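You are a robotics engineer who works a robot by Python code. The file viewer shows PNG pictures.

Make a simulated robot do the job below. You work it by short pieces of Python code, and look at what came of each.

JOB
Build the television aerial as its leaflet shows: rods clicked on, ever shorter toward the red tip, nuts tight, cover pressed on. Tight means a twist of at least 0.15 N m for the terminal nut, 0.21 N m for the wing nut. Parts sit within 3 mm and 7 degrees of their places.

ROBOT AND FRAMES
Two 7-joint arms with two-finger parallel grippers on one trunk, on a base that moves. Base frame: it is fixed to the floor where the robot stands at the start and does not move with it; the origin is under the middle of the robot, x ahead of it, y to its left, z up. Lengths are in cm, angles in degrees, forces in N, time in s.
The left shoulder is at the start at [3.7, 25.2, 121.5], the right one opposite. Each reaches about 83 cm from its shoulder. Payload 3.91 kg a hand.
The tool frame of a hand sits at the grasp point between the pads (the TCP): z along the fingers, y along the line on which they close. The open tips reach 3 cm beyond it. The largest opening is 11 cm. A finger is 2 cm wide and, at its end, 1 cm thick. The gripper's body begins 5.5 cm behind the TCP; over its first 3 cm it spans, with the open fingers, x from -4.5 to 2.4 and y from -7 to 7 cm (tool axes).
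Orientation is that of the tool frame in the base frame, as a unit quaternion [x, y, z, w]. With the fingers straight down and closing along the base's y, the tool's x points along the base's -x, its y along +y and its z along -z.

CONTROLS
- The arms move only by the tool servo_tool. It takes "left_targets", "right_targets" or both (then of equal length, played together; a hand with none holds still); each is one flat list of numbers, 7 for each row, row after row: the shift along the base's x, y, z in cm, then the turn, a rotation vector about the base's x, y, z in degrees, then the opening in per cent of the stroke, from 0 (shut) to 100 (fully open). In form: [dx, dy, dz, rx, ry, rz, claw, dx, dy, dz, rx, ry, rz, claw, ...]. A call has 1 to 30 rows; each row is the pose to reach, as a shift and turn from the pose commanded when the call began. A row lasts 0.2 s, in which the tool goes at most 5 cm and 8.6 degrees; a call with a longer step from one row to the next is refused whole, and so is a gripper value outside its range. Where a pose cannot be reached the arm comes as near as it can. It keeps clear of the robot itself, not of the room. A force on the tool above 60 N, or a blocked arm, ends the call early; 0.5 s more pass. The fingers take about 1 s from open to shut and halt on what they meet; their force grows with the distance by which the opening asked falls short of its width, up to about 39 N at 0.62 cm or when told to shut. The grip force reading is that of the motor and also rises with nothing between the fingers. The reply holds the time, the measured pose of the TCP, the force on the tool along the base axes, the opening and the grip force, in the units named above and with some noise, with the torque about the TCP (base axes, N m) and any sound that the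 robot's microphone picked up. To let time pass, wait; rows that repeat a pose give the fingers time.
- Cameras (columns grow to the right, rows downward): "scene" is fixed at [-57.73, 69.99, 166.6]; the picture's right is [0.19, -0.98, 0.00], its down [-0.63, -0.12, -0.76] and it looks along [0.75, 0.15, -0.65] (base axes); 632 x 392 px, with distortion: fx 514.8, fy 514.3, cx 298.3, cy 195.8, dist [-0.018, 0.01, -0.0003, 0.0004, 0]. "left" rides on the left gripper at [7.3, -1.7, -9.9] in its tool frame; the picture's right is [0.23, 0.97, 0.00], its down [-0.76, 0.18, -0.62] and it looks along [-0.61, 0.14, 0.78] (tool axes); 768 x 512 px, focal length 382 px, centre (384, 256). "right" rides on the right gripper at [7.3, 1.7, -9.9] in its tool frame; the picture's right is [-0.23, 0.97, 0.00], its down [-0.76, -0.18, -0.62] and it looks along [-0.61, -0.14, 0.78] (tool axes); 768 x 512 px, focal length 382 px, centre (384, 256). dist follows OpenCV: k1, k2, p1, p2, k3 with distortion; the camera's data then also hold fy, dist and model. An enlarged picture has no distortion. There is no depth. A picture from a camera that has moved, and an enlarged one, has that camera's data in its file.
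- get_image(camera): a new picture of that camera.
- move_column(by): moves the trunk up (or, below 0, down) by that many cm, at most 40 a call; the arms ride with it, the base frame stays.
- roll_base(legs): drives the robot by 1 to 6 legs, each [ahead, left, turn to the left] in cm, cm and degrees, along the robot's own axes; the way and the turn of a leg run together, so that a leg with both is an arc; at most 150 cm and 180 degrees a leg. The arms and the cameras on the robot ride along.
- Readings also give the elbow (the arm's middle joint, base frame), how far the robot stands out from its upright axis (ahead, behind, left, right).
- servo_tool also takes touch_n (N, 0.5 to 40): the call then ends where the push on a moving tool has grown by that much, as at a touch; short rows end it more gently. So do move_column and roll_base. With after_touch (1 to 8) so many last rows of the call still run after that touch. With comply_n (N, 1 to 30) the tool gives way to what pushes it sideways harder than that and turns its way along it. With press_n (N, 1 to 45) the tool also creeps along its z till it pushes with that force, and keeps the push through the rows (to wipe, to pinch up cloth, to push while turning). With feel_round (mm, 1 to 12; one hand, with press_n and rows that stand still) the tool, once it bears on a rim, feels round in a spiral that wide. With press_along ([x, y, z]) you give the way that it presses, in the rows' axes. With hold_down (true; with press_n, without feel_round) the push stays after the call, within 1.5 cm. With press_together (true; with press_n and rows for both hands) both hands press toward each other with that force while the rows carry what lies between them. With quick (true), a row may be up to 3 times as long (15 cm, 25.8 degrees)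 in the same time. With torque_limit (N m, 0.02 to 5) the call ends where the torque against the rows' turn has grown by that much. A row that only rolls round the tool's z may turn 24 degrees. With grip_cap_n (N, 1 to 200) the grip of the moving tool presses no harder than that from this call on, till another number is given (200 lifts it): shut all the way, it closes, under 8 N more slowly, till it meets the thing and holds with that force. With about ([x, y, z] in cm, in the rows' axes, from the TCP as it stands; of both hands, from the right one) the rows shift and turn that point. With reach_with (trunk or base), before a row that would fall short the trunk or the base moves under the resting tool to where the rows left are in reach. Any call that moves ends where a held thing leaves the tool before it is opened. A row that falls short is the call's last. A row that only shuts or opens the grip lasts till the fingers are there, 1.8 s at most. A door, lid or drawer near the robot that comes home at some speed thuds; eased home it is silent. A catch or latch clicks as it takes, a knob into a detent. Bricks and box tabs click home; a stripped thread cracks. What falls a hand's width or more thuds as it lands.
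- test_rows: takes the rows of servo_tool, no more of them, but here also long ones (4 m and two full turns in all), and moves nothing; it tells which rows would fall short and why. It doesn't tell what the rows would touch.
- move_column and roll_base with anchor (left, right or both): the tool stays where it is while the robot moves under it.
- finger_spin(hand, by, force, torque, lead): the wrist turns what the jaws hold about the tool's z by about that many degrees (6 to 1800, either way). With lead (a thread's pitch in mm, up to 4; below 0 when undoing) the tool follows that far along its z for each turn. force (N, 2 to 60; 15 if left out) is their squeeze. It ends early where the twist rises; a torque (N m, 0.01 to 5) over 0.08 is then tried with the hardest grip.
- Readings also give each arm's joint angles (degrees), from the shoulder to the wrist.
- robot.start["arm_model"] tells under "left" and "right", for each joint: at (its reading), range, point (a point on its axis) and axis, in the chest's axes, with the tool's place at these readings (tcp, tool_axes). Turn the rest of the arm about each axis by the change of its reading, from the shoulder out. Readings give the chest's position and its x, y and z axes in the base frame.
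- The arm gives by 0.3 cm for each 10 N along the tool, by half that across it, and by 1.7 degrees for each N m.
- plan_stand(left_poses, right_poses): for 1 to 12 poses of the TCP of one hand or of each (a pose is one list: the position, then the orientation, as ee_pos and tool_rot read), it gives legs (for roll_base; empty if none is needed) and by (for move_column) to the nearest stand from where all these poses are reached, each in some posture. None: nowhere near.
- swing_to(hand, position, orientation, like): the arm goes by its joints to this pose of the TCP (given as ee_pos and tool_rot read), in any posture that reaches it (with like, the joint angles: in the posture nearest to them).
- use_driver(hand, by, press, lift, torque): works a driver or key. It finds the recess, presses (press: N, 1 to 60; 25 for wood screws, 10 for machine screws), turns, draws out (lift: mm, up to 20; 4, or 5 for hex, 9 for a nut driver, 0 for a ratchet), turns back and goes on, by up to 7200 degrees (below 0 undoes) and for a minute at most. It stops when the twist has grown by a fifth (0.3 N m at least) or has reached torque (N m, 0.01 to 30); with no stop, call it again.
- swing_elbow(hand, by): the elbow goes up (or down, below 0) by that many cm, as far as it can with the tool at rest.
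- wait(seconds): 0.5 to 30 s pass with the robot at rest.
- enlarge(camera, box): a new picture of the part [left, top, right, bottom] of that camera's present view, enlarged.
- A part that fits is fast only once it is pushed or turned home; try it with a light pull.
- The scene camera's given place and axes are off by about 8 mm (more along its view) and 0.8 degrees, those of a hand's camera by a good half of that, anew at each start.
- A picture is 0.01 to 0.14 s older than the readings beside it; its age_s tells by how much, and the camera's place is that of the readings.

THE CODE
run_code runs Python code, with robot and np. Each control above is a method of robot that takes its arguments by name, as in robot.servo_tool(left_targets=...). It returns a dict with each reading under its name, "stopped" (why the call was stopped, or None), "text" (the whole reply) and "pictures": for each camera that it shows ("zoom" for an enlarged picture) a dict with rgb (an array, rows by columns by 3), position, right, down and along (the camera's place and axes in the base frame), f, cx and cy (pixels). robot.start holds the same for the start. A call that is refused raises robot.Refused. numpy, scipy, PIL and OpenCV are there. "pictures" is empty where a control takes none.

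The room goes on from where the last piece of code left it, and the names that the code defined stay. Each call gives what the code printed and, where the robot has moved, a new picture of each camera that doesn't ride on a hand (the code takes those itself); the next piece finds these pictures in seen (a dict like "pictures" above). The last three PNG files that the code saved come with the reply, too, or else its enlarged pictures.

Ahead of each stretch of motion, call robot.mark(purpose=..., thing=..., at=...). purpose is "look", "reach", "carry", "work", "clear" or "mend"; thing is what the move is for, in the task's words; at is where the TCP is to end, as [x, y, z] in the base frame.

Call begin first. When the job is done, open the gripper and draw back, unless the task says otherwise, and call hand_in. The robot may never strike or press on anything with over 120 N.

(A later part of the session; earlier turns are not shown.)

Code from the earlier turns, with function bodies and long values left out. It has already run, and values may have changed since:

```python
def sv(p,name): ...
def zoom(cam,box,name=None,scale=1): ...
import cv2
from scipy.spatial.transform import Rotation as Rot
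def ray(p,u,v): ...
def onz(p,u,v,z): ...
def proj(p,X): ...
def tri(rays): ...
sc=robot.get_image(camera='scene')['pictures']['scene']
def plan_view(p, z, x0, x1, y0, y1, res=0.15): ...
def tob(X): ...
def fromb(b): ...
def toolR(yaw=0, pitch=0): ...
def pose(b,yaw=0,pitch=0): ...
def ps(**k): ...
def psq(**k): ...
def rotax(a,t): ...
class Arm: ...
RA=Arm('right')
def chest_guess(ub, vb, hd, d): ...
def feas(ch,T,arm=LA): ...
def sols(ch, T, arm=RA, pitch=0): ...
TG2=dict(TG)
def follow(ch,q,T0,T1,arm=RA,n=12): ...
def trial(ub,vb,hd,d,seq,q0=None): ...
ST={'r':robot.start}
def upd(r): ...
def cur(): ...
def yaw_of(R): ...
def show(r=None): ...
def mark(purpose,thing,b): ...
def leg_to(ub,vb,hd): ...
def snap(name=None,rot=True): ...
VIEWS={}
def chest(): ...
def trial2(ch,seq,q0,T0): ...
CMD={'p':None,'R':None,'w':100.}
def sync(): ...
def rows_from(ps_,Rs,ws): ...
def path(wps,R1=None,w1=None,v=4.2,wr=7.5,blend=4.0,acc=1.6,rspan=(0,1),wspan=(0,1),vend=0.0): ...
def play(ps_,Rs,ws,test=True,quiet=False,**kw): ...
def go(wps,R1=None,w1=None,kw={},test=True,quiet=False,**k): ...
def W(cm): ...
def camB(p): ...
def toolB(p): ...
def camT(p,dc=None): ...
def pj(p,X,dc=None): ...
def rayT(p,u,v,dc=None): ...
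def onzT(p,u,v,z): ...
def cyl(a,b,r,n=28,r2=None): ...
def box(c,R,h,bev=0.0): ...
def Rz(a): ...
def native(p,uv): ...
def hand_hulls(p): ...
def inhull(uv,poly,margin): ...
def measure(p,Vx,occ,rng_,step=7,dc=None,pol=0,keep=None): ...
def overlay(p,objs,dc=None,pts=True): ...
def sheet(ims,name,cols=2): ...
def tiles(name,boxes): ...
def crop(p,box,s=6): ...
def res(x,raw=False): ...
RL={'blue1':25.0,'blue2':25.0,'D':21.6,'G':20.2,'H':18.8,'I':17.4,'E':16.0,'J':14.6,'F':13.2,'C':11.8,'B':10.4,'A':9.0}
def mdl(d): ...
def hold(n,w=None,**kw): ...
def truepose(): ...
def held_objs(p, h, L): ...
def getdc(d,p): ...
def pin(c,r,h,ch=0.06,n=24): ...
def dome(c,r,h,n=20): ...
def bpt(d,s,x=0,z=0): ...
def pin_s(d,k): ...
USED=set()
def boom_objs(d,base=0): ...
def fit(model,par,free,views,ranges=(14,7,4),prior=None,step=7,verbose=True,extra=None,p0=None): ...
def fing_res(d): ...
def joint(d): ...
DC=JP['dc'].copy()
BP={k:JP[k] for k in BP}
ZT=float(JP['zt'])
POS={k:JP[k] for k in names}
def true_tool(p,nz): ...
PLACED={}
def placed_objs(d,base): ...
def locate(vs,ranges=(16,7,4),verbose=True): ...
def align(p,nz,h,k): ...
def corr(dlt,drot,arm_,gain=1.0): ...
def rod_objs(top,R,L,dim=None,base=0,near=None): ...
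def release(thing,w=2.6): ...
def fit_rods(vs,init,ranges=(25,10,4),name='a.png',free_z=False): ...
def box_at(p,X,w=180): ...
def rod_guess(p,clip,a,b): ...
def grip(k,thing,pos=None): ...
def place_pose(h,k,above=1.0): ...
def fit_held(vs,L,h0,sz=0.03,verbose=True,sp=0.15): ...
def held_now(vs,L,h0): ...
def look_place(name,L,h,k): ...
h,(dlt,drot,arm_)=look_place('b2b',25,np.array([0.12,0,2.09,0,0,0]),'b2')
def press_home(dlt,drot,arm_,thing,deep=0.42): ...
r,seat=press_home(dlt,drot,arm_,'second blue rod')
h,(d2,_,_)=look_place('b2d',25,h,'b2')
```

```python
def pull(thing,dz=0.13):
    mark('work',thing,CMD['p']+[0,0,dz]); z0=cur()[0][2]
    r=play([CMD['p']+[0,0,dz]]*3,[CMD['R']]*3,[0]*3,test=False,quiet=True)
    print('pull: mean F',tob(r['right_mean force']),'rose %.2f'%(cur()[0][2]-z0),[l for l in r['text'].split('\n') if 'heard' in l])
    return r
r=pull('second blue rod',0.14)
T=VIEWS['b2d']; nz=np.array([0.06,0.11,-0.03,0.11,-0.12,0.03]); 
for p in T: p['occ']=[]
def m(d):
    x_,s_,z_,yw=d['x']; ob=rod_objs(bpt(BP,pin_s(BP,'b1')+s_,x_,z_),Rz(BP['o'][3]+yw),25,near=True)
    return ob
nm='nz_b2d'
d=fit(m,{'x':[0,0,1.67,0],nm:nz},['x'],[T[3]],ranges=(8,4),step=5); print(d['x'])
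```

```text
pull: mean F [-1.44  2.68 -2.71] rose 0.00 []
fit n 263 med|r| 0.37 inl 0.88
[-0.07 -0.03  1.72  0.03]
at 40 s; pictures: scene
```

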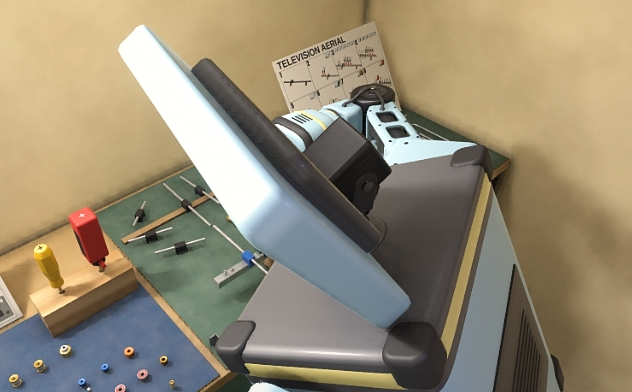

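```python
PLACED['b2']=(25,1.69); PLACED['b1']=(25,1.69); USED.add('b2'); SEAT=1.69
BIAS=np.array([-0.04,-0.015,0])
def align(p,nz,h,k):
    t,R=true_tool(p,nz); Rr=R@Rot.from_rotvec(h[3:6],degrees=True).as_matrix()@np.diag([-1,1,-1.])
    foot=t+R@h[:3]-SEAT*R@np.array([0,0,-1.]); goal=bpt(BP,pin_s(BP,k))+BIAS
    drot=Rot.from_matrix(Rz(BP['o'][3])@Rr.T).as_rotvec(degrees=True)
    return goal-foot,drot,foot-t
def path(wps,R1=None,w1=None,v=4.2,wr=7.5,blend=4.0,acc=1.6,rspan=(0,1),wspan=(0,1),dec=0.9):
    P=[CMD['p']]+[np.array(w,float) for w in wps]
    pts=[P[0]]
    for i in range(1,len(P)-1):
        a_,b_,c_=P[i-1],P[i],P[i+1]; la=np.linalg.norm(b_-a_); lc=np.linalg.norm(c_-b_)
        ra=min(blend,la*(0.5 if i>1 else 0.6)); rc=min(blend,lc*(0.5 if i<len(P)-2 else 0.6))
        A=b_+(a_-b_)*ra/max(la,1e-6); Cc=b_+(c_-b_)*rc/max(lc,1e-6)
        for t in np.linspace(0,1,9): pts.append((1-t)**2*A+2*t*(1-t)*b_+t*t*Cc)
    pts.append(P[-1]); pts=np.array(pts)
    s=np.r_[0,np.cumsum(np.linalg.norm(np.diff(pts,axis=0),axis=1)+1e-9)]; L=s[-1]
    R0=CMD['R']; R1=R0 if R1 is None else R1; rv=Rot.from_matrix(R1@R0.T).as_rotvec(); ang=np.degrees(np.linalg.norm(rv))
    w0=CMD['w']; w1=w0 if w1 is None else w1
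    for n in range(1,31):
        k=np.arange(1,n+1); sp=np.minimum(v,np.minimum(k*acc,(n+0.6-k)*dec)); f=np.cumsum(sp)/sp.sum()
        fr=np.clip((f-rspan[0])/(rspan[1]-rspan[0]),0,1)
        if sp.sum()>=L and np.diff(np.r_[0,fr]).max()*ang<=wr: break
    else: raise ValueError('path too long')
    ps_=[np.array([np.interp(x*L,s,pts[:,j]) for j in range(3)]) for x in f]
    Rs=[Rot.from_rotvec(rv*x).as_matrix()@R0 for x in fr]
    ws=[w0+(w1-w0)*np.clip((x-wspan[0])/(wspan[1]-wspan[0]),0,1) for x in f]
    return ps_,Rs,ws
def close_on(k):
    r=hold(1,0,quiet=True); print('grip w',r['right_width'],'F',tob(r['right_ft_force']),'tcp',cur()[0])
    assert 1.35<r['right_width']<1.7
    T=tiles('g_'+k,[[290,110,470,230],[290,0,470,120],[300,190,480,310]])
    h,ob=held_now(T,RL[k],np.array([0,0,1.76,0,0,-0.05])); print('held',h)
    sheet([overlay(p,ob) for p in (T[0],T[2])],'b.png')
    return h
def reach_direct(k,thing,w=2.9):
    u,v,yw=POS[k]; p0_=CMD['p'].copy(); g=np.array([u,v,ZT+1.75])
    mark('reach',thing,g)
    go([p0_+[0,0,4.5],[u,v,91.5],g],toolR(yw),W(w),blend=4,v=4.6,rspan=(0.1,0.8),wspan=(0.2,0.7),quiet=True)
def carry(k,pinname,thing,h,zc=94.5,via=[]):
    hh=np.array(h); hh[3:5]=0
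    g,Rg=place_pose(hh,pinname,1.25); g=g+BIAS; p0_=CMD['p'].copy()
    mark('carry',thing,g-[0,0,1.25])
    go([[p0_[0],p0_[1],zc]]+via+[[g[0],g[1],zc],g],Rg,blend=4,v=4.6,rspan=(0.15,0.85))
    return look_place(pinname+'a',RL[k],h,pinname)
release('second blue rod')
reach_direct('D','longest black rod'); h=close_on('D')
h,(dlt,drot,arm_)=carry('D','p1','longest black rod',h)
```

```text
grip w 1.51 F [-0.08  0.44  0.9 ] tcp [112.88  43.86  82.45]
fit n 632 med|r| 0.08 inl 0.98
held [-0.07 -0.01  1.72  0.04  0.17  0.05]
t 47.4 tcp [83.69 26.56 89.65] yaw 0.56 zax [-0.0009, 0.0027, -1.0] F [ 0.1 -0.3 -0.9] M [-0.    0.02 -0.02] w 1.51 g 38.8 stop None
   q [104  96 -81 139  86 -85  67] elb [ 69.  -1. 112.] base [38.6  50.12] hd 24.6
    ["right joints allow a turn about the tool's z of: [100.0, -230.0]"]
fit n 626 med|r| 0.09 inl 0.96
fit n 797 med|r| 0.25 inl 0.87
held [-0.04  0.    1.64  0.05 -0.11 -0.01] nz [-0.07 -0.    0.03 -0.02 -0.02  0.1 ] 
 to go [ 0.13  0.13 -1.15] rot [-0.08  0.14  0.13]
at 47 s; pictures: scene, b.png, a.png
```

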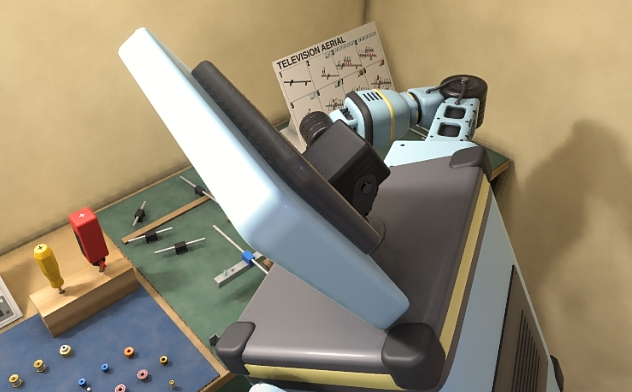

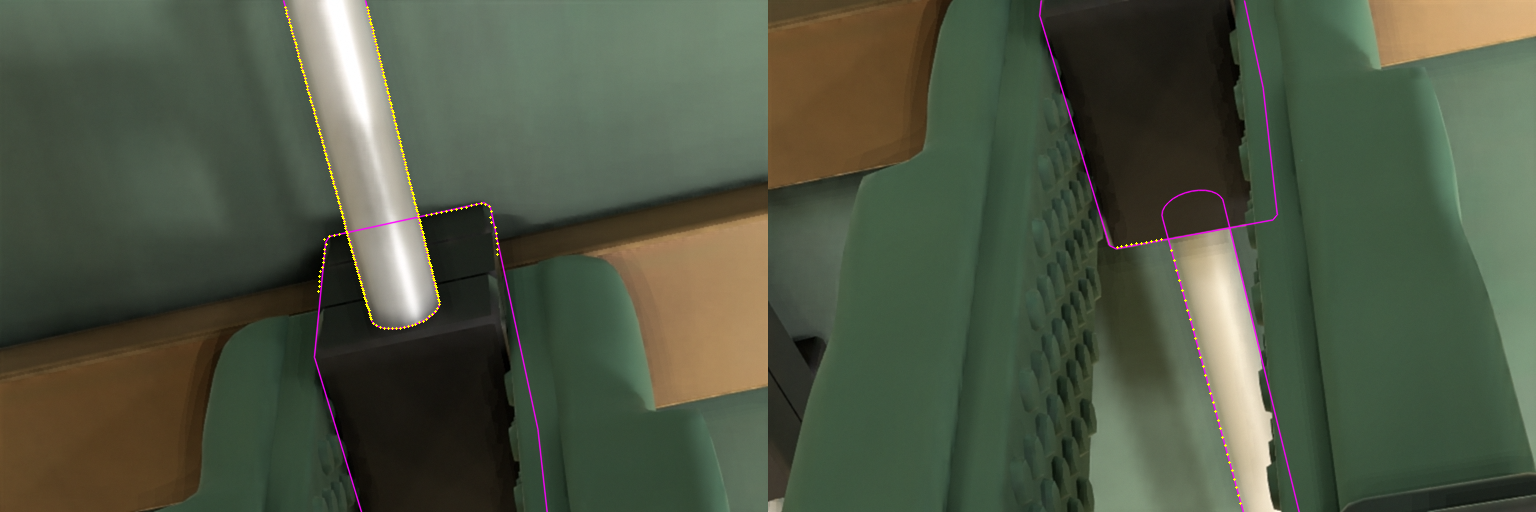

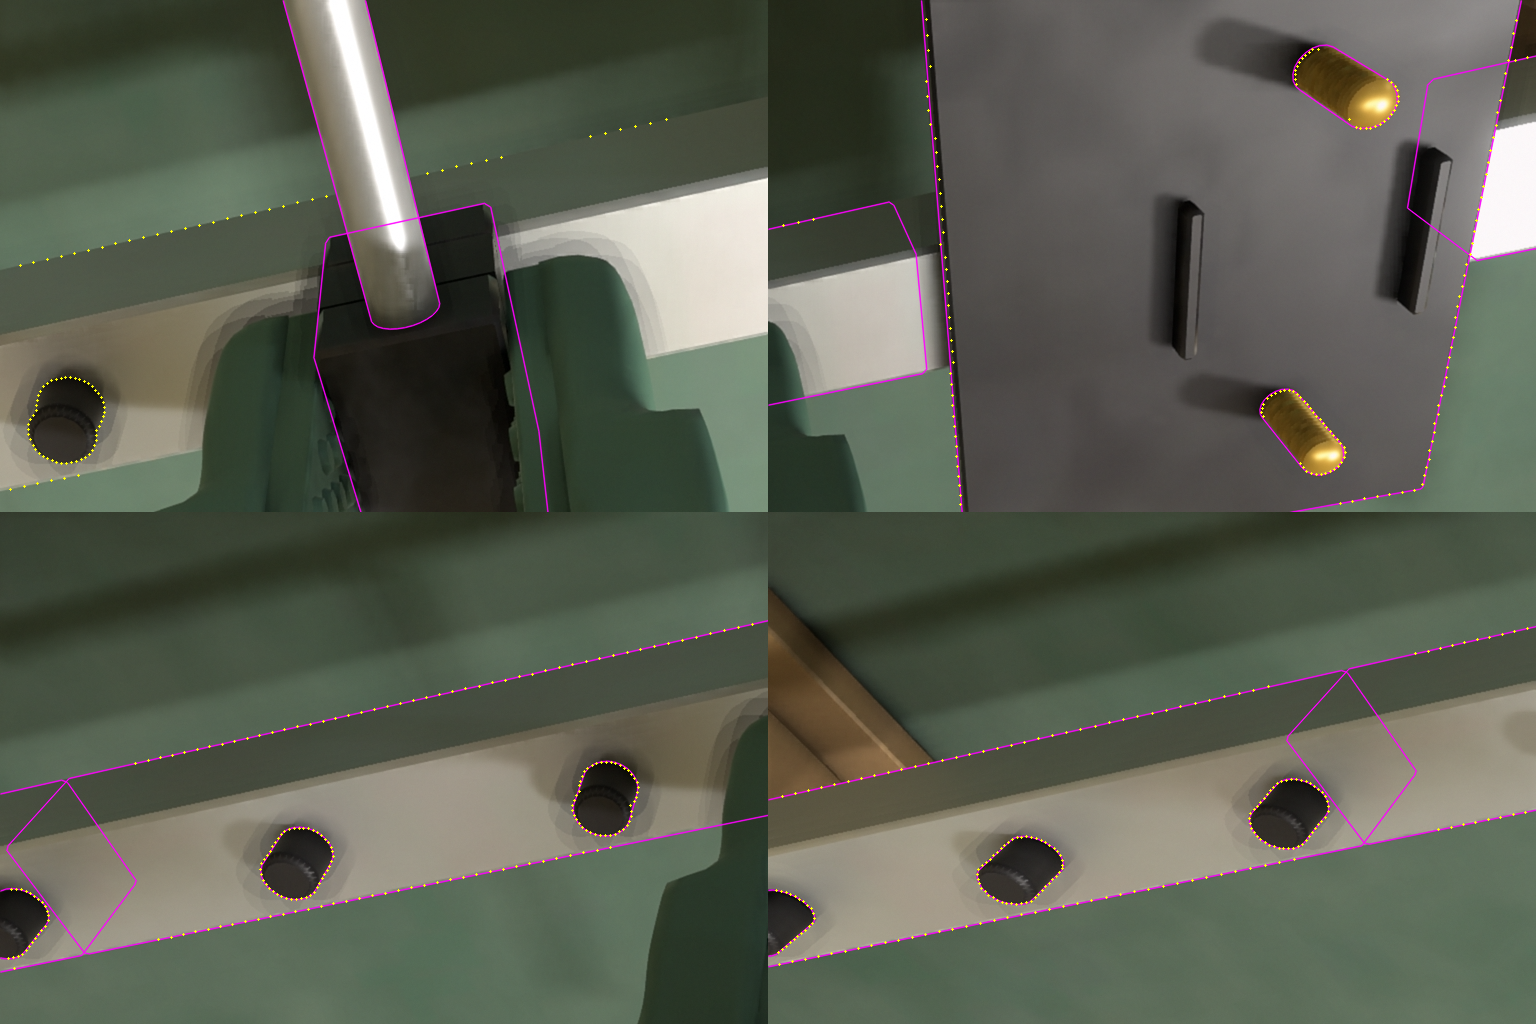

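```python
def held_now(vs,L,h0):
    h0=np.array(h0,float); h0[3:5]=0
    hh,ob=fit_held(vs,L,h0,0.012,verbose=False,sp=0.15)
    h1=h0.copy(); h1[4]=-0.25
    hl,obl=fit_held(vs,L,h1,0.15,verbose=False,sp=1.5); hl=hl+np.array([-0.015,0,0.025,0,0.25,0])
    if abs(hl[2]-h0[2])>0.17 or abs(hl[4])>1.5: print('  hold changed: tight',hh,'loose',hl); return hl,obl
    return hh*0.75+hl*0.25,ob
def look_place(name,L,h,k):
    T=tiles(name,[[290,110,470,230],[290,0,470,120],[300,190,480,310],[430,70,670,230],[140,130,350,270],[0,160,210,300],[588,40,768,160]])
    h,ob=held_now(T[:3],L,h)
    for p in T: p['occ']=[o['V'] for o in ob]
    nz=locate([T[0]]+T[3:]); res_=align(T[0],nz,h,k)
    print('held',h,'nz',nz,'\n to go',res_[0],'rot',res_[1])
    bo=boom_objs(BP)
    ims=[overlay(T[0],ob,DC)]+[overlay(p,bo,DC+nz) for p in (T[3],T[4],T[5])]
    sheet([cv2.resize(i,(576,384),interpolation=cv2.INTER_AREA) for i in ims],'a.png')
    return h,res_
h,(dlt,drot,arm_)=look_place('p1b',RL['D'],np.array([-0.06,0,1.70,0,0,0]),'p1')
def click(dlt,drot,arm_,thing):
    dr=drot*np.array([0.5,0.5,1.0]); dr[np.abs(drot)<0.3]=0
    seat,Rg=corr(dlt,dr,arm_); top=-dlt[2]
    mark('work',thing,seat)
    if np.linalg.norm(dlt[:2])>0.025:
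        play([seat+[0,0,max(top-0.2,0.9)],seat+[0,0,0.88]],[Rg]*2,[0]*2,test=False,quiet=True)
    r=play([CMD['p']]*2,[CMD['R']]*2,[0]*2,test=False,press_n=12,feel_round=2)
    print('above seat %.2f'%(cur()[0][2]-seat[2]))
    return r,seat
r,seat=click(dlt,drot,arm_,'longest black rod')
if 'snap' in r['text']: r=pull('longest black rod',0.14)
h,(d2,_,_)=look_place('p1c',RL['D'],h,'p1')
```

```text
fit n 797 med|r| 0.25 inl 0.87
held [-0.06 -0.01  1.68 -0.01 -0.02  0.02] nz [-0.07  0.    0.03 -0.02 -0.02  0.1 ] 
 to go [ 0.11  0.14 -1.11] rot [-0.14  0.05  0.16]
t 50.2 tcp [83.69 26.61 88.56] yaw 0.56 zax [0.0009, -0.0027, -1.0] F [-1.46  1.28  0.8 ] M [ 0.01 -0.02 -0.02] w 1.51 g 38.9 stop stopped in row 2 (right hand): it sank and bears again, or is held from two sides; the commanded pose is now the measured one
   q [102  95 -82 138  85 -83  68] elb [ 70.  -0. 111.] base [38.59 50.13] hd 24.6
    ['right_mean force: [-0.02, -0.28, 5.02]', "right joints allow a turn about the tool's z of: [100.0, -240.0]", 'the right tool went since the first touch: [-0.01, -0.01, -0.08]', 'heard: snap', 'stopped in row 2 (right hand): it sank and bears again, or is held from two sides; the commanded pose is now the measured one']
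above seat -0.19
pull: mean F [-1.65  2.59 -2.7 ] rose 0.00 []
fit n 722 med|r| 0.29 inl 0.83
held [-0.05 -0.    1.67  0.03 -0.02  0.04] nz [-0.02  0.03  0.25 -0.01  0.03  0.05] 
 to go [ 0.01 -0.02  0.01] rot [ 0.18 -0.01  0.11]
at 51 s; pictures: scene, a.png
```

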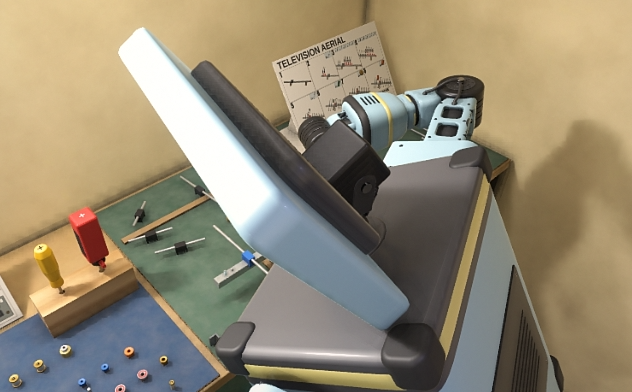

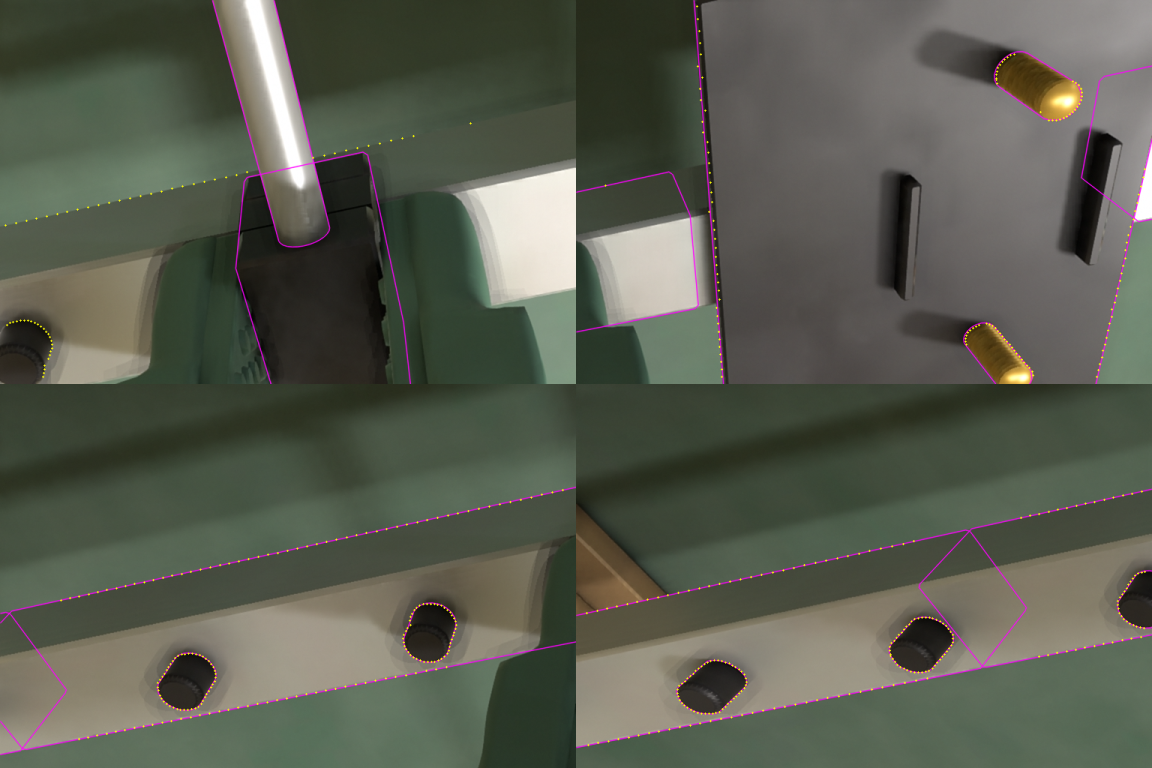

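```python
def done(k,pinname): PLACED[pinname]=(RL[k],SEAT); USED.add(pinname)
def close_on(k):
    r=hold(1,0,quiet=True); 
    assert 1.35<r['right_width']<1.7, r['right_width']
    T=tiles('g_'+k,[[290,110,470,230],[290,0,470,120],[300,190,480,310]])
    hz=(toolB(T[0])[0][2]+cur()[0][2])/2-ZT
    h,ob=held_now(T,RL[k],np.array([0,0,hz,0,0,0])); print('grip w',r['right_width'],'F',tob(r['right_ft_force']),'tcp',cur()[0],'hz %.2f'%hz,'held',h)
    return h
def finish(k,pinname,thing,h,al):
    dlt,drot,arm_=al
    assert np.linalg.norm(dlt[:2])<0.45 and -1.7<dlt[2]<-0.8 and np.abs(drot).max()<2, 'check alignment'
    r,seat=click(dlt,drot,arm_,thing)
    assert 'snap' in r['text'],'no snap'
    r=pull(thing,0.14)
    h,(d2,_,_)=look_place(pinname+'c',RL[k],h,pinname)
    assert abs(d2[2])<0.15,'not seated'
    done(k,pinname)
done('D','p1')
release('longest black rod')
th='20 cm black rod'
reach_direct('G',th); h=close_on('G'); h,al=carry('G','p2',th,h); finish('G','p2',th,h,al)
```

```text
grip w 1.51 F [ 0.38  0.16 -0.5 ] tcp [113.5   24.03  82.55] hz 1.74 held [ 0.08 -0.01  1.73  0.09 -0.02 -0.05]
t 58.0 tcp [83.9  22.6  89.84] yaw 0.61 zax [-0.0045, -0.0, -1.0] F [-0.7  0.1  0. ] M [0.02 0.   0.  ] w 1.51 g 39.2 stop None
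   q [102 103 -80 136  88 -83  58] elb [ 65.  -2. 113.] base [38.6  50.12] hd 24.6
    ["right joints allow a turn about the tool's z of: [110.0, -230.0]"]
fit n 669 med|r| 0.20 inl 0.94
held [ 0.09 -0.01  1.7  -0.01 -0.12 -0.07] nz [-0.02  0.05 -0.07  0.02  0.03  0.01] 
 to go [ 0.04 -0.03 -1.18] rot [-0.02 -0.13  0.04]
t 61.0 tcp [83.86 22.53 88.54] yaw 0.61 zax [-0.0063, 0.0009, -1.0] F [-2.4  1.2 -0.3] M [0.04 0.04 0.02] w 1.51 g 38.9 stop stopped in row 2 (right hand): it sank and bears again, or is held from two sides; the commanded pose is now the measured one
   q [100 102 -81 136  86 -81  58] elb [ 66.  -2. 113.] base [38.6  50.13] hd 24.6
    ['right_mean force: [-0.02, -0.61, 4.87]', "right joints allow a turn about the tool's z of: [110.0, -230.0]", 'the right tool went since the first touch: [-0.05, 0.0, -0.08]', 'heard: snap', 'stopped in row 2 (right hand): it sank and bears again, or is held from two sides; the commanded pose is now the measured one']
above seat -0.15
pull: mean F [-2.2   2.41 -2.46] rose 0.00 []
fit n 601 med|r| 0.21 inl 0.97
held [ 0.09 -0.01  1.69  0.04 -0.14 -0.05] nz [ 0.02  0.05  0.1   0.12 -0.04  0.12] 
 to go [ 0.   -0.03  0.03] rot [-0.06 -0.17  0.02]
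at 62 s; pictures: scene, a.png
```

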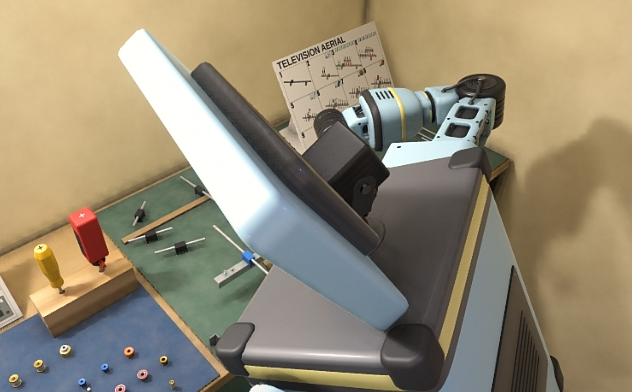

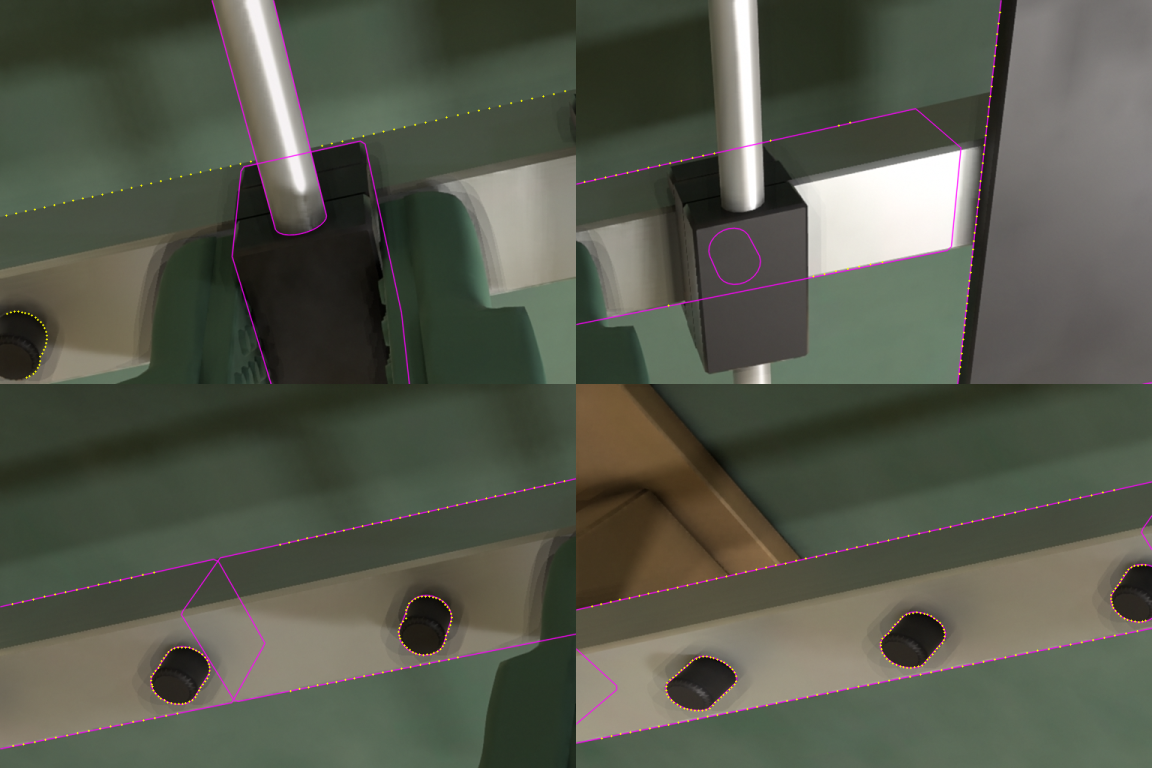

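```python
release(th)
th='19 cm black rod'
reach_direct('H',th); h=close_on('H')
PH=snap('b.png'); tiles('g_H',[[60,60,330,240],[0,60,270,240],[330,230,480,330]])
h,al=carry('H','p3',th,h); finish('H','p3',th,h,al)
PH2=snap('c.png')
```

```text
grip w 1.49 F [ 0.06  0.42 -0.3 ] tcp [107.63  20.1   82.4 ] hz 1.65 held [ 0.03 -0.01  1.65  0.08  0.22  0.13]
t 68.2 tcp [83.93 18.62 89.74] yaw 0.72 zax [0.0027, 0.0009, -1.0] F [-0.26  0.18  0.4 ] M [ 0.01 -0.04  0.  ] w 1.49 g 38.6 stop None
   q [103 109 -82 134  88 -81  49] elb [ 62.  -3. 113.] base [38.6  50.12] hd 24.6
    ["right joints allow a turn about the tool's z of: [120.0, -220.0]"]
fit n 582 med|r| 0.18 inl 0.94
held [ 0.03 -0.01  1.63 -0.02  0.15  0.1 ] nz [ 0.03  0.05  0.01 -0.   -0.03  0.05] 
 to go [-0.04 -0.07 -1.26] rot [-0.06 -0.04 -0.  ]
t 72.5 tcp [83.85 18.5  88.46] yaw 0.82 zax [0.008, 0.0027, -1.0] F [-2.08  1.44  0.4 ] M [ 0.04  0.09 -0.04] w 1.49 g 39.2 stop stopped in row 2 (right hand): it sank and bears again, or is held from two sides; the commanded pose is now the measured one
   q [101 109 -84 134  87 -78  49] elb [ 62.  -2. 114.] base [38.6  50.12] hd 24.6
    ['right_mean force: [-0.78, -0.87, 6.67]', "right joints allow a turn about the tool's z of: [120.0, -220.0]", 'the right tool went since the first touch: [0.01, 0.06, -0.69]', 'heard: snap', 'stopped in row 2 (right hand): it sank and bears again, or is held from two sides; the commanded pose is now the measured one']
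above seat -0.07
pull: mean F [-0.61  0.31 -3.36] rose 0.00 []
fit n 539 med|r| 0.17 inl 0.97
held [ 0.04 -0.    1.62  0.03  0.15  0.08] nz [-0.05  0.11  0.03 -0.12 -0.14 -0.03] 
 to go [ 0.03 -0.05 -0.05] rot [-0.15  0.39 -0.1 ]
at 73 s; pictures: scene, b.png, a.png, c.png
```

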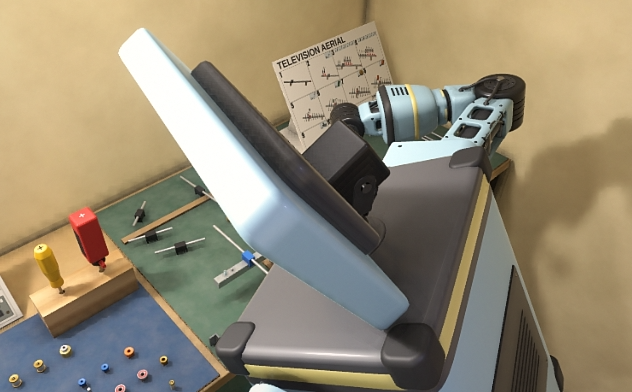

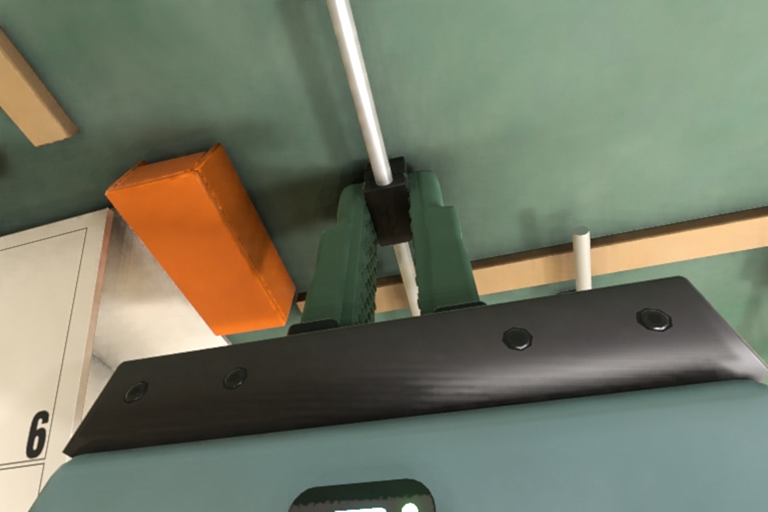

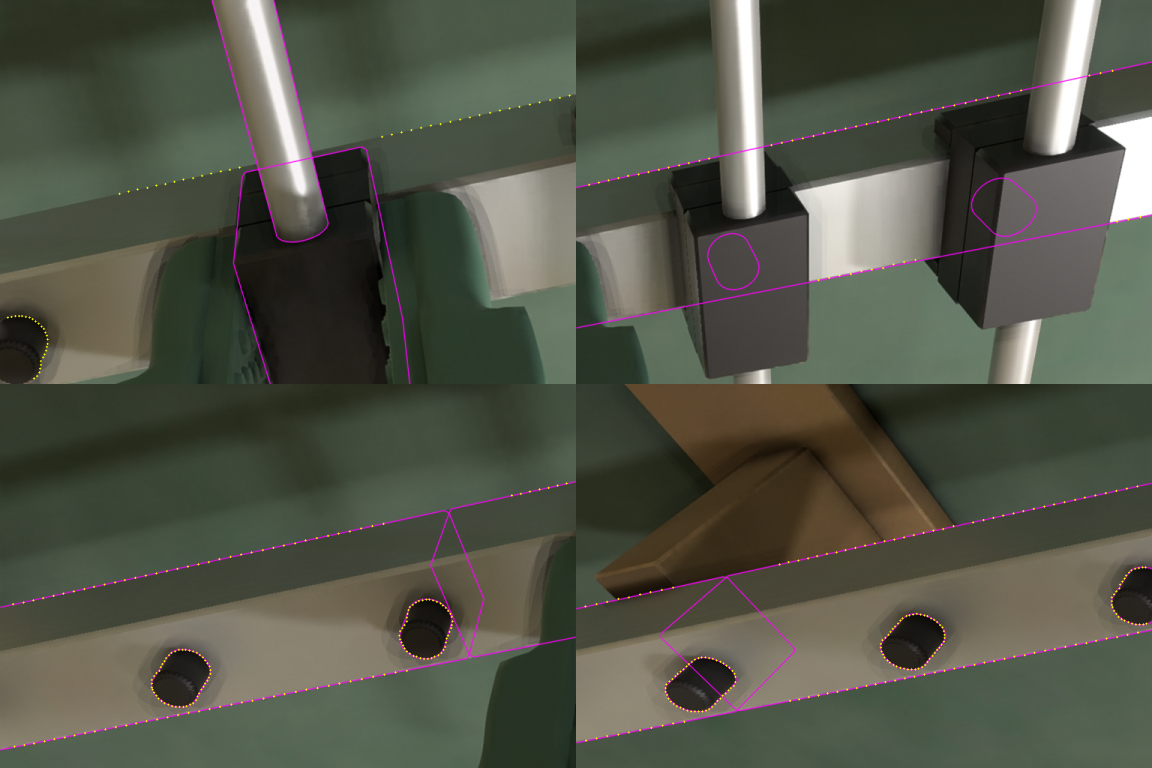

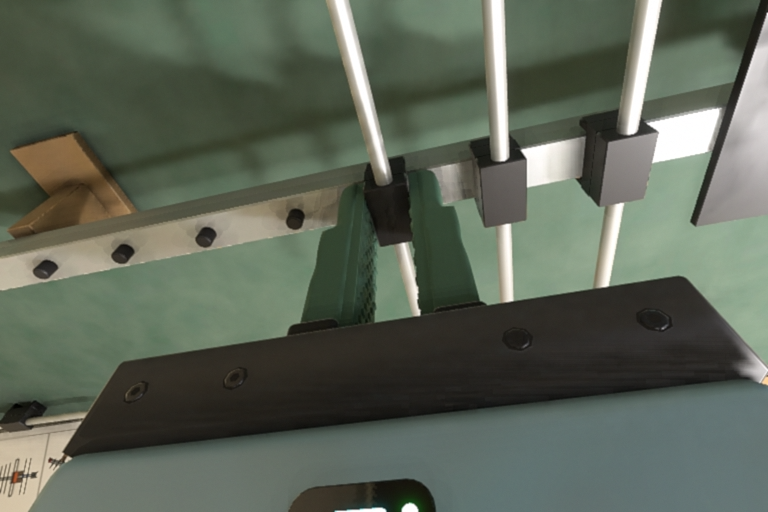

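```python
def onv(p,u_,v_,vv):
    o,d=ray(p,u_,v_); o=tob(o); d=tob(d); return o+d*(vv-o[1])/d[1]
print('TL',onv(sc,272.5,60,7.8),'TR',onv(sc,374,21,-34.5),'BL',onv(sc,310.5,166,7.8),'BR',onv(sc,403,114,-34.5))
print('leaf by hand cam',onzT(PH,110,208,78.6),onzT(PH,2,236,78.6))
Ti=tiles('p3c',[[0,370,150,470]]); sv(Ti[0],'a.png')
print(onzT(PH2,20,416,ZT))
def chest_at(ub,vb,hd):
    b=ST['r']['robot x, y, heading']; b0=tob([b[0],b[1],0]); c,Rc=chest(); dR=Rz(hd-(b[2]-53.03))
    return np.array([ub,vb,0])+dR@(c-b0),dR@Rc
TG2.update({'I':(103.2,-22.6,82.5,-89),'Ih':(103,-22.6,92,-89),'J':(85,-25,82.5,0.8)})
for st in [(38.6,34,24.6),(38.6,36,30)]:
    c_=chest_at(*st); print(st,c_[0]+c_[1]@RA.P[1]); trial2(c_,['p3','Ih','I','p4','E','p5','J','p6','F','p7','C','p8','B'],ST['r']['right_joint angles'],(84,2,95,0))
```

```text
TL [121.26   7.8  105.7 ] TR [122.79 -34.5  104.81] BL [105.77   7.8   79.02] BR [106.86 -34.5   78.46]
leaf by hand cam [105.61   8.09  78.6 ] [105.75   2.23  78.6 ]
[101.53 -20.36  80.77]
(38.6, 34, 24.6) [ 55.63  13.69 110.94]
    p3 [ 77  76 -51 137  82 -95  82] 0.0 0.0 [ 77. -12. 106.]
    Ih [ 64  86 -29  54  84 -93  80] 0.0 0.0 [ 73. -15. 110.]
     I [ 57  82 -34  50  88 -81  78] 0.0 0.0 [ 74. -14. 106.]
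    p4 [ 44  85 -19 138  84 -91  74] 0.0 0.0 [ 73. -15. 108.]
     E [110   5 -69   5  68 -83  20] 2.3 2.3 [ 86.  28. 107.]
    p5 [ 110   34 -108    5  113 -110   -5] 55.2 55.2 [ 89.  11. 106.]
     J [ 77  76 -77   5 118 -91 -51] 23.2 54.2 [ 77. -11. 104.]
    p6 [ 110   42 -108    5  114 -110  -13] 54.0 54.0 [ 88.   6. 106.]
     F [110  14 -73   5  74 -83  10] 0.8 50.5 [ 87.  23. 107.]
    p7 [ 109   49 -106    5  114 -109  -20] 52.0 52.0 [ 87.   2. 106.]
     C [110 -13 -81   5  78 -85 -28] 4.9 51.9 [ 80.  36. 106.]
    p8 [ 109   55 -105    5  114 -108  -26] 49.4 50.2 [ 85.  -1. 106.]
     B [110 -11 -77   5  73 -83 -33] 7.0 49.4 [ 81.  35. 107.]
(38.6, 36, 30) [ 57.46  17.38 110.94]
    p3 [ 80  94 -59 141  86 -83  78] 0.6 0.7 [ 75. -11. 112.]
    Ih [ 69  97 -52  50 102 -84  73] 0.0 0.0 [ 74. -11. 113.]
     I [ 58  91 -56  45 110 -72  70] 0.0 0.0 [ 76. -10. 110.]
    p4 [ 61 108 -47 141  89 -69  70] 0.3 0.3 [ 71. -12. 119.]
     E [104  27 -67  37  69 -88  33] 0.0 0.0 [ 90.  22. 104.]
    p5 [ 72 114 -61 140  90 -67  61] 0.0 0.0 [ 68. -13. 120.]
     J [  88  122 -102   85  113  -55  -17] 0.0 0.0 [ 61. -15. 118.]
    p6 [ 69 121 -64 137  93 -60  51] 0.0 0.0 [ 65. -13. 123.]
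     F [ 99  40 -62  46  69 -90  27] 0.0 0.0 [ 90.  14. 103.]
    p7 [ 71 126 -70 134  96 -57  41] 0.0 0.0 [ 62. -13. 124.]
     C [103  21 -77  64  74 -90   0] 0.0 0.0 [ 89.  25. 103.]
    p8 [ 76 129 -76 129  98 -58  32] 0.0 0.0 [ 60. -13. 124.]
     B [110  -5 -71   5  69 -83 -35] 2.0 2.0 [ 83.  38. 107.]
at 73 s; pictures: a.png
```

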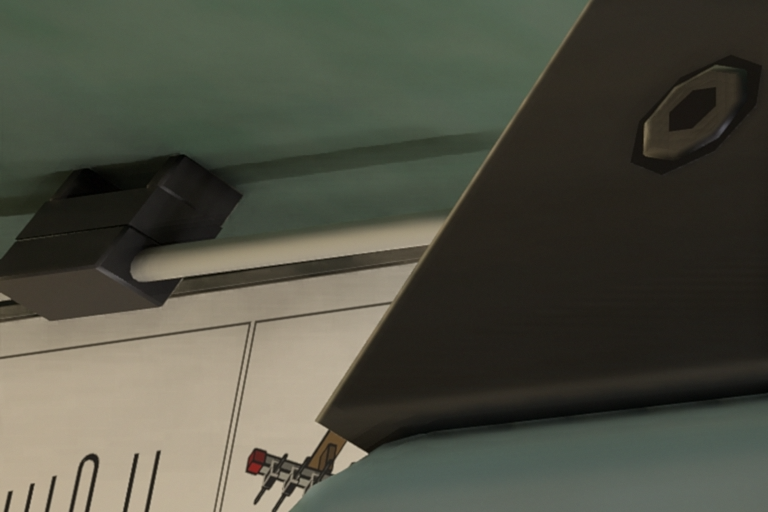

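```python
release(th)
go([CMD['p']+[0,0,5.5]],quiet=True,dec=1.5)
def step(ub,vb,hd):
    L=leg_to(ub,vb,hd); b0=np.array(ST['r']['robot x, y, heading']); 
    r=upd(robot.roll_base(legs=[L])); b1=np.array(r['robot x, y, heading'])
    dR=Rz(b1[2]-b0[2]); p=tob([b1[0],b1[1],0])+dR@(CMD['p']-tob([b0[0],b0[1],0]))
    CMD['p']=p; CMD['R']=dR@CMD['R']; show(); print('cmd',p,'yaw %.2f'%yaw_of(CMD['R']))
    return r
th='17 cm black rod'
mark('reach',th,[103,-22.4,88.5])
step(38.6,36.5,28.8)
go([[99,-19,94],[103,-22.2,88.5]],toolR(-89),W(2.6),rspan=(0,0.97),wr=8.3)
P5=snap('a.png')
```

```text
t 76.9 tcp [86.03  8.41 94.21] yaw 4.87 zax [0.0071, 0.0012, -1.0] F [0.06 0.92 0.7 ] M [-0.02  0.01 -0.03] w 2.6 g 0.0 stop None
   q [104 110 -74 134  95 -87  48] elb [ 65. -15. 114.] base [39.38 36.28] hd 28.9
cmd [86.88  8.14 94.1 ] yaw 5.12
t 80.2 tcp [102.2  -22.11  88.59] yaw -89.39 zax [0.0019, 0.0006, -1.0] F [ 0.68 -0.74 -0.9 ] M [ 0.04 -0.05 -0.01] w 2.6 g 0.1 stop None
   q [ 98  94 -81  52  99 -82  74] elb [ 73. -12. 112.] base [39.38 36.23] hd 28.9
    ["right joints allow a turn about the tool's z of: [90.0, -240.0]"]
at 80 s; pictures: scene, a.png
```

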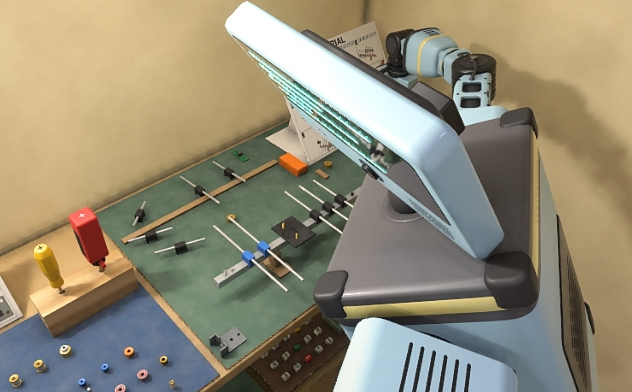

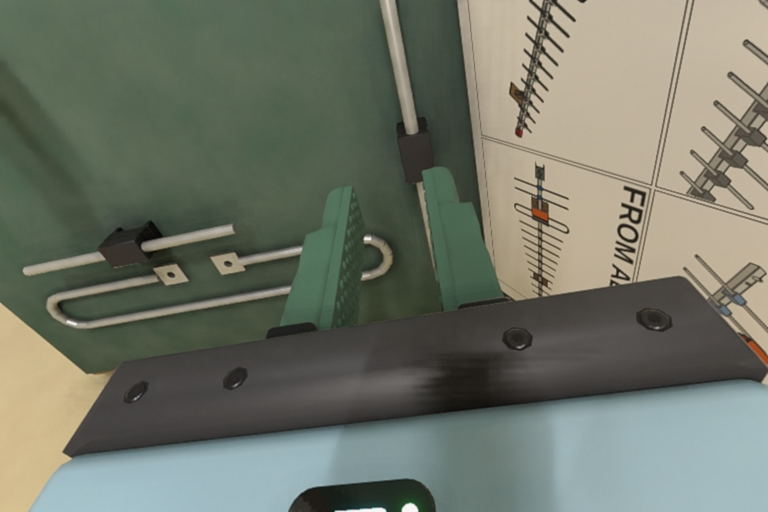

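```python
def resync():
    p=snap(); t,R=toolB(p); t2,R2=cur()
    CMD['p']=(t+t2)/2; CMD['R']=Rot.from_matrix([R,R2]).mean().as_matrix(); print('sync',t,t2,'%.2f'%yaw_of(CMD['R']))
resync()
T=tiles('v5',[[330,90,510,210],[310,0,490,120],[40,190,220,310],[120,190,300,310],[0,230,180,350],[290,200,440,300]])
ini={'I':rod_guess(P5,(416,158),(390,5),(424,210)),'J':rod_guess(P5,(123,251),(26,271),(231,230))}; print(ini)
d=fit_rods(T[:4],ini,free_z=True)
print('J ends',onzT(P5,24,271,ZT-.45),onzT(P5,233,229.5,ZT-.45))
print('eyes',onzT(P5,172,274,78.8),onzT(P5,228,264,78.8),'leaf',onzT(P5,459,5,78.7),onzT(P5,477,180,78.7))
lf=zoom('right',[480,150,640,300],'b.png')
```

```text
sync [102.22 -22.07  88.63] [102.2  -22.11  88.59] -89.35
{'I': [np.float64(103.37590576925153), np.float64(-22.721678145574103), np.float64(-90.8999594333439)], 'J': [np.float64(85.04883180085021), np.float64(-24.77643307085551), np.float64(0.3869581895853709)]}
fit n 447 med|r| 0.36 inl 0.87
{'I': [103.44, -22.79, -89.42], 'J': [84.97, -24.99, 0.75], 'zt': 80.89}
J ends [ 77.25 -25.09  80.32] [ 92.02 -25.02  80.32]
eyes [ 85.13 -28.44  78.8 ] [ 89.42 -28.45  78.8 ] leaf [106.43 -16.93  78.7 ] [106.6  -25.78  78.7 ]
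at 80 s; pictures: a.png, b.png
```

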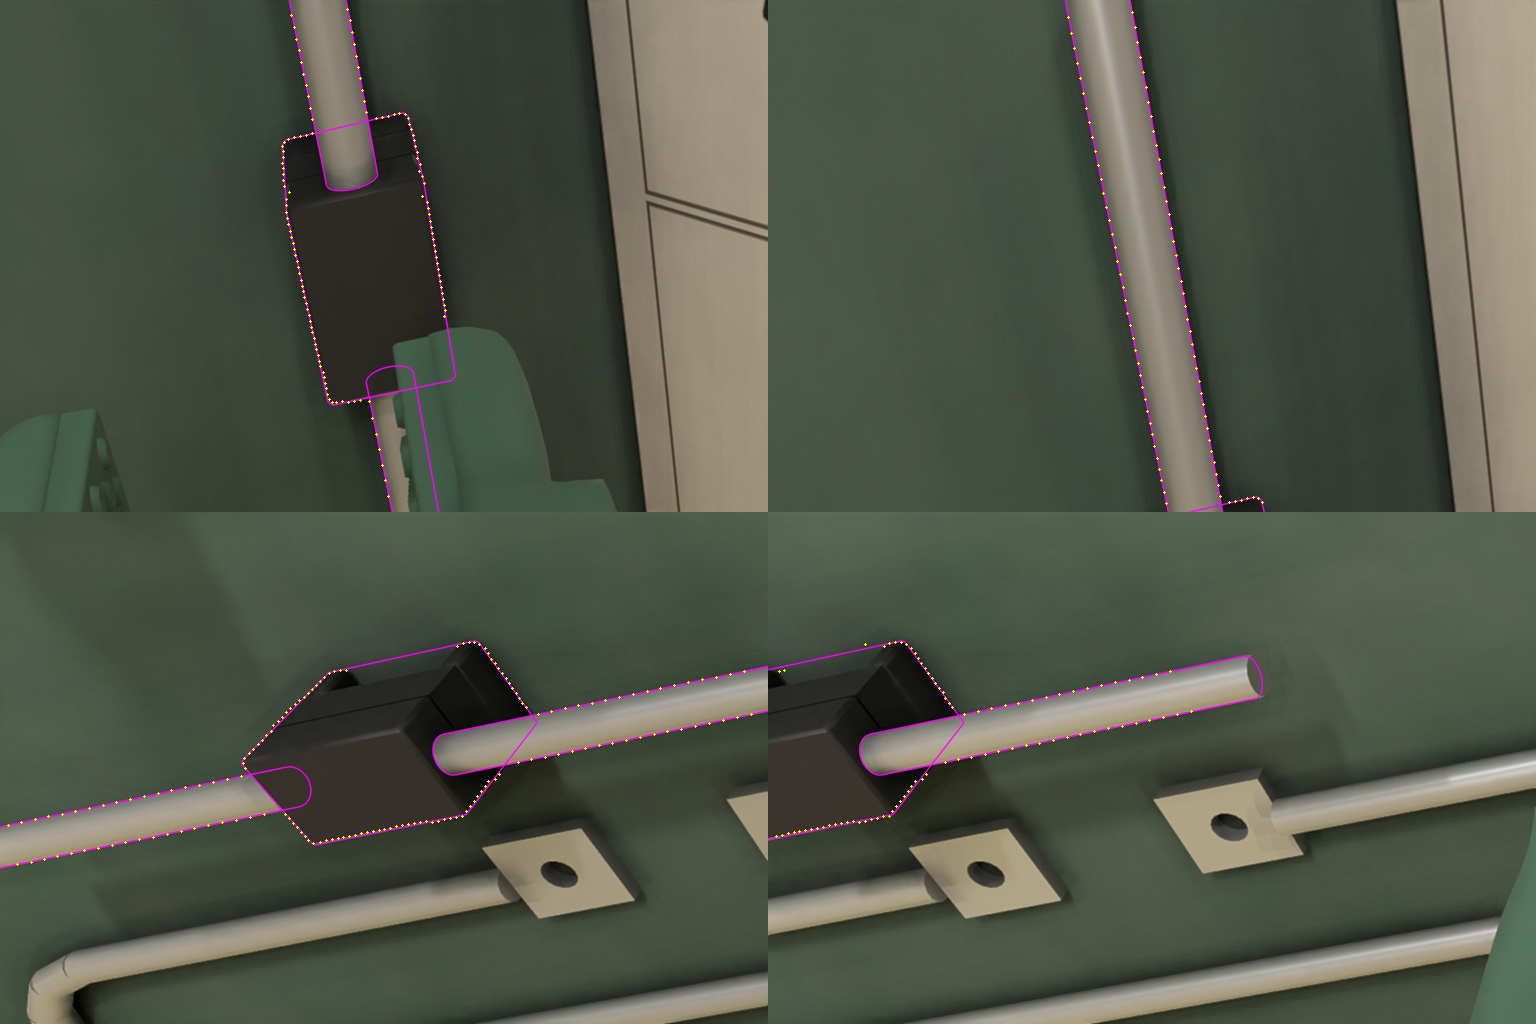

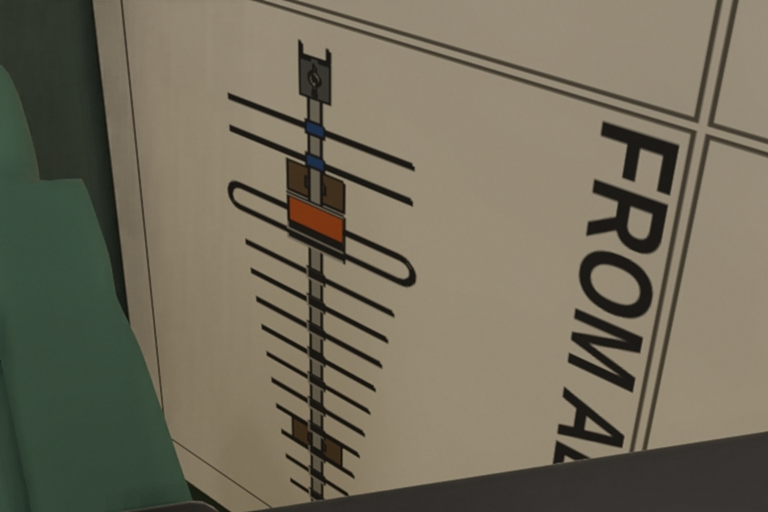

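```python
POS['I']=d['I']; POS['J']=np.array([84.98,-24.99,0.76])
u,v,yw=POS['I']; g=np.array([u,v,ZT+1.82])
mark('reach',th,g)
go([[u,v,85.5],g],toolR(yw),W(2.5),v=2.4,acc=1.1,blend=1.5,quiet=True,kw={})
show()
ZT0=ZT; ZT=ZT0+0.06; h=close_on('I'); ZT=ZT0
hh=np.array(h); hh[3:5]=0
g,Rg=place_pose(hh,'p4',1.25); g=g+BIAS; p0_=CMD['p'].copy()
mark('carry',th,g-[0,0,1.25])
go([[p0_[0]-1,p0_[1]+0.5,94.5],[g[0],g[1],94.5],g],Rg,blend=4,v=4.4,rspan=(0.14,0.9),wr=8.3)
h,al=look_place('p4a',RL['I'],h,'p4')
```

```text
t 81.7 tcp [103.5  -22.71  82.55] yaw -89.28 zax [-0.0031, -0.0032, -1.0] F [ 0.04 -0.22 -0.3 ] M [-0.01 -0.01  0.02] w 2.6 g 0.1 stop None
   q [ 91  86 -86  38 108 -74  68] elb [ 77.  -9. 109.] base [39.38 36.23] hd 28.9
    ["right joints allow a turn about the tool's z of: [100.0, -240.0]"]
grip w 1.51 F [ 0.32 -0.26  0.2 ] tcp [103.49 -22.73  82.54] hz 1.68 held [ 0.11 -0.    1.69  0.06 -0.11 -0.04]
t 86.2 tcp [84.04 14.22 89.75] yaw 0.72 zax [-0.0027, -0.0009, -1.0] F [ 1.06 -0.08 -0.1 ] M [-0.03  0.03 -0.01] w 1.51 g 38.5 stop None
   q [ 98 102 -76 141  87 -82  68] elb [ 70. -13. 113.] base [39.38 36.23] hd 28.9
    ["right joints allow a turn about the tool's z of: [100.0, -240.0]"]
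fit n 611 med|r| 0.16 inl 0.91
held [ 0.11 -0.    1.69 -0.03 -0.07 -0.04] nz [ 0.03  0.09  0.06  0.01  0.04 -0.03] 
 to go [ 0.14  0.17 -1.17] rot [-0.06 -0.04 -0.17]
at 86 s; pictures: scene, a.png
```

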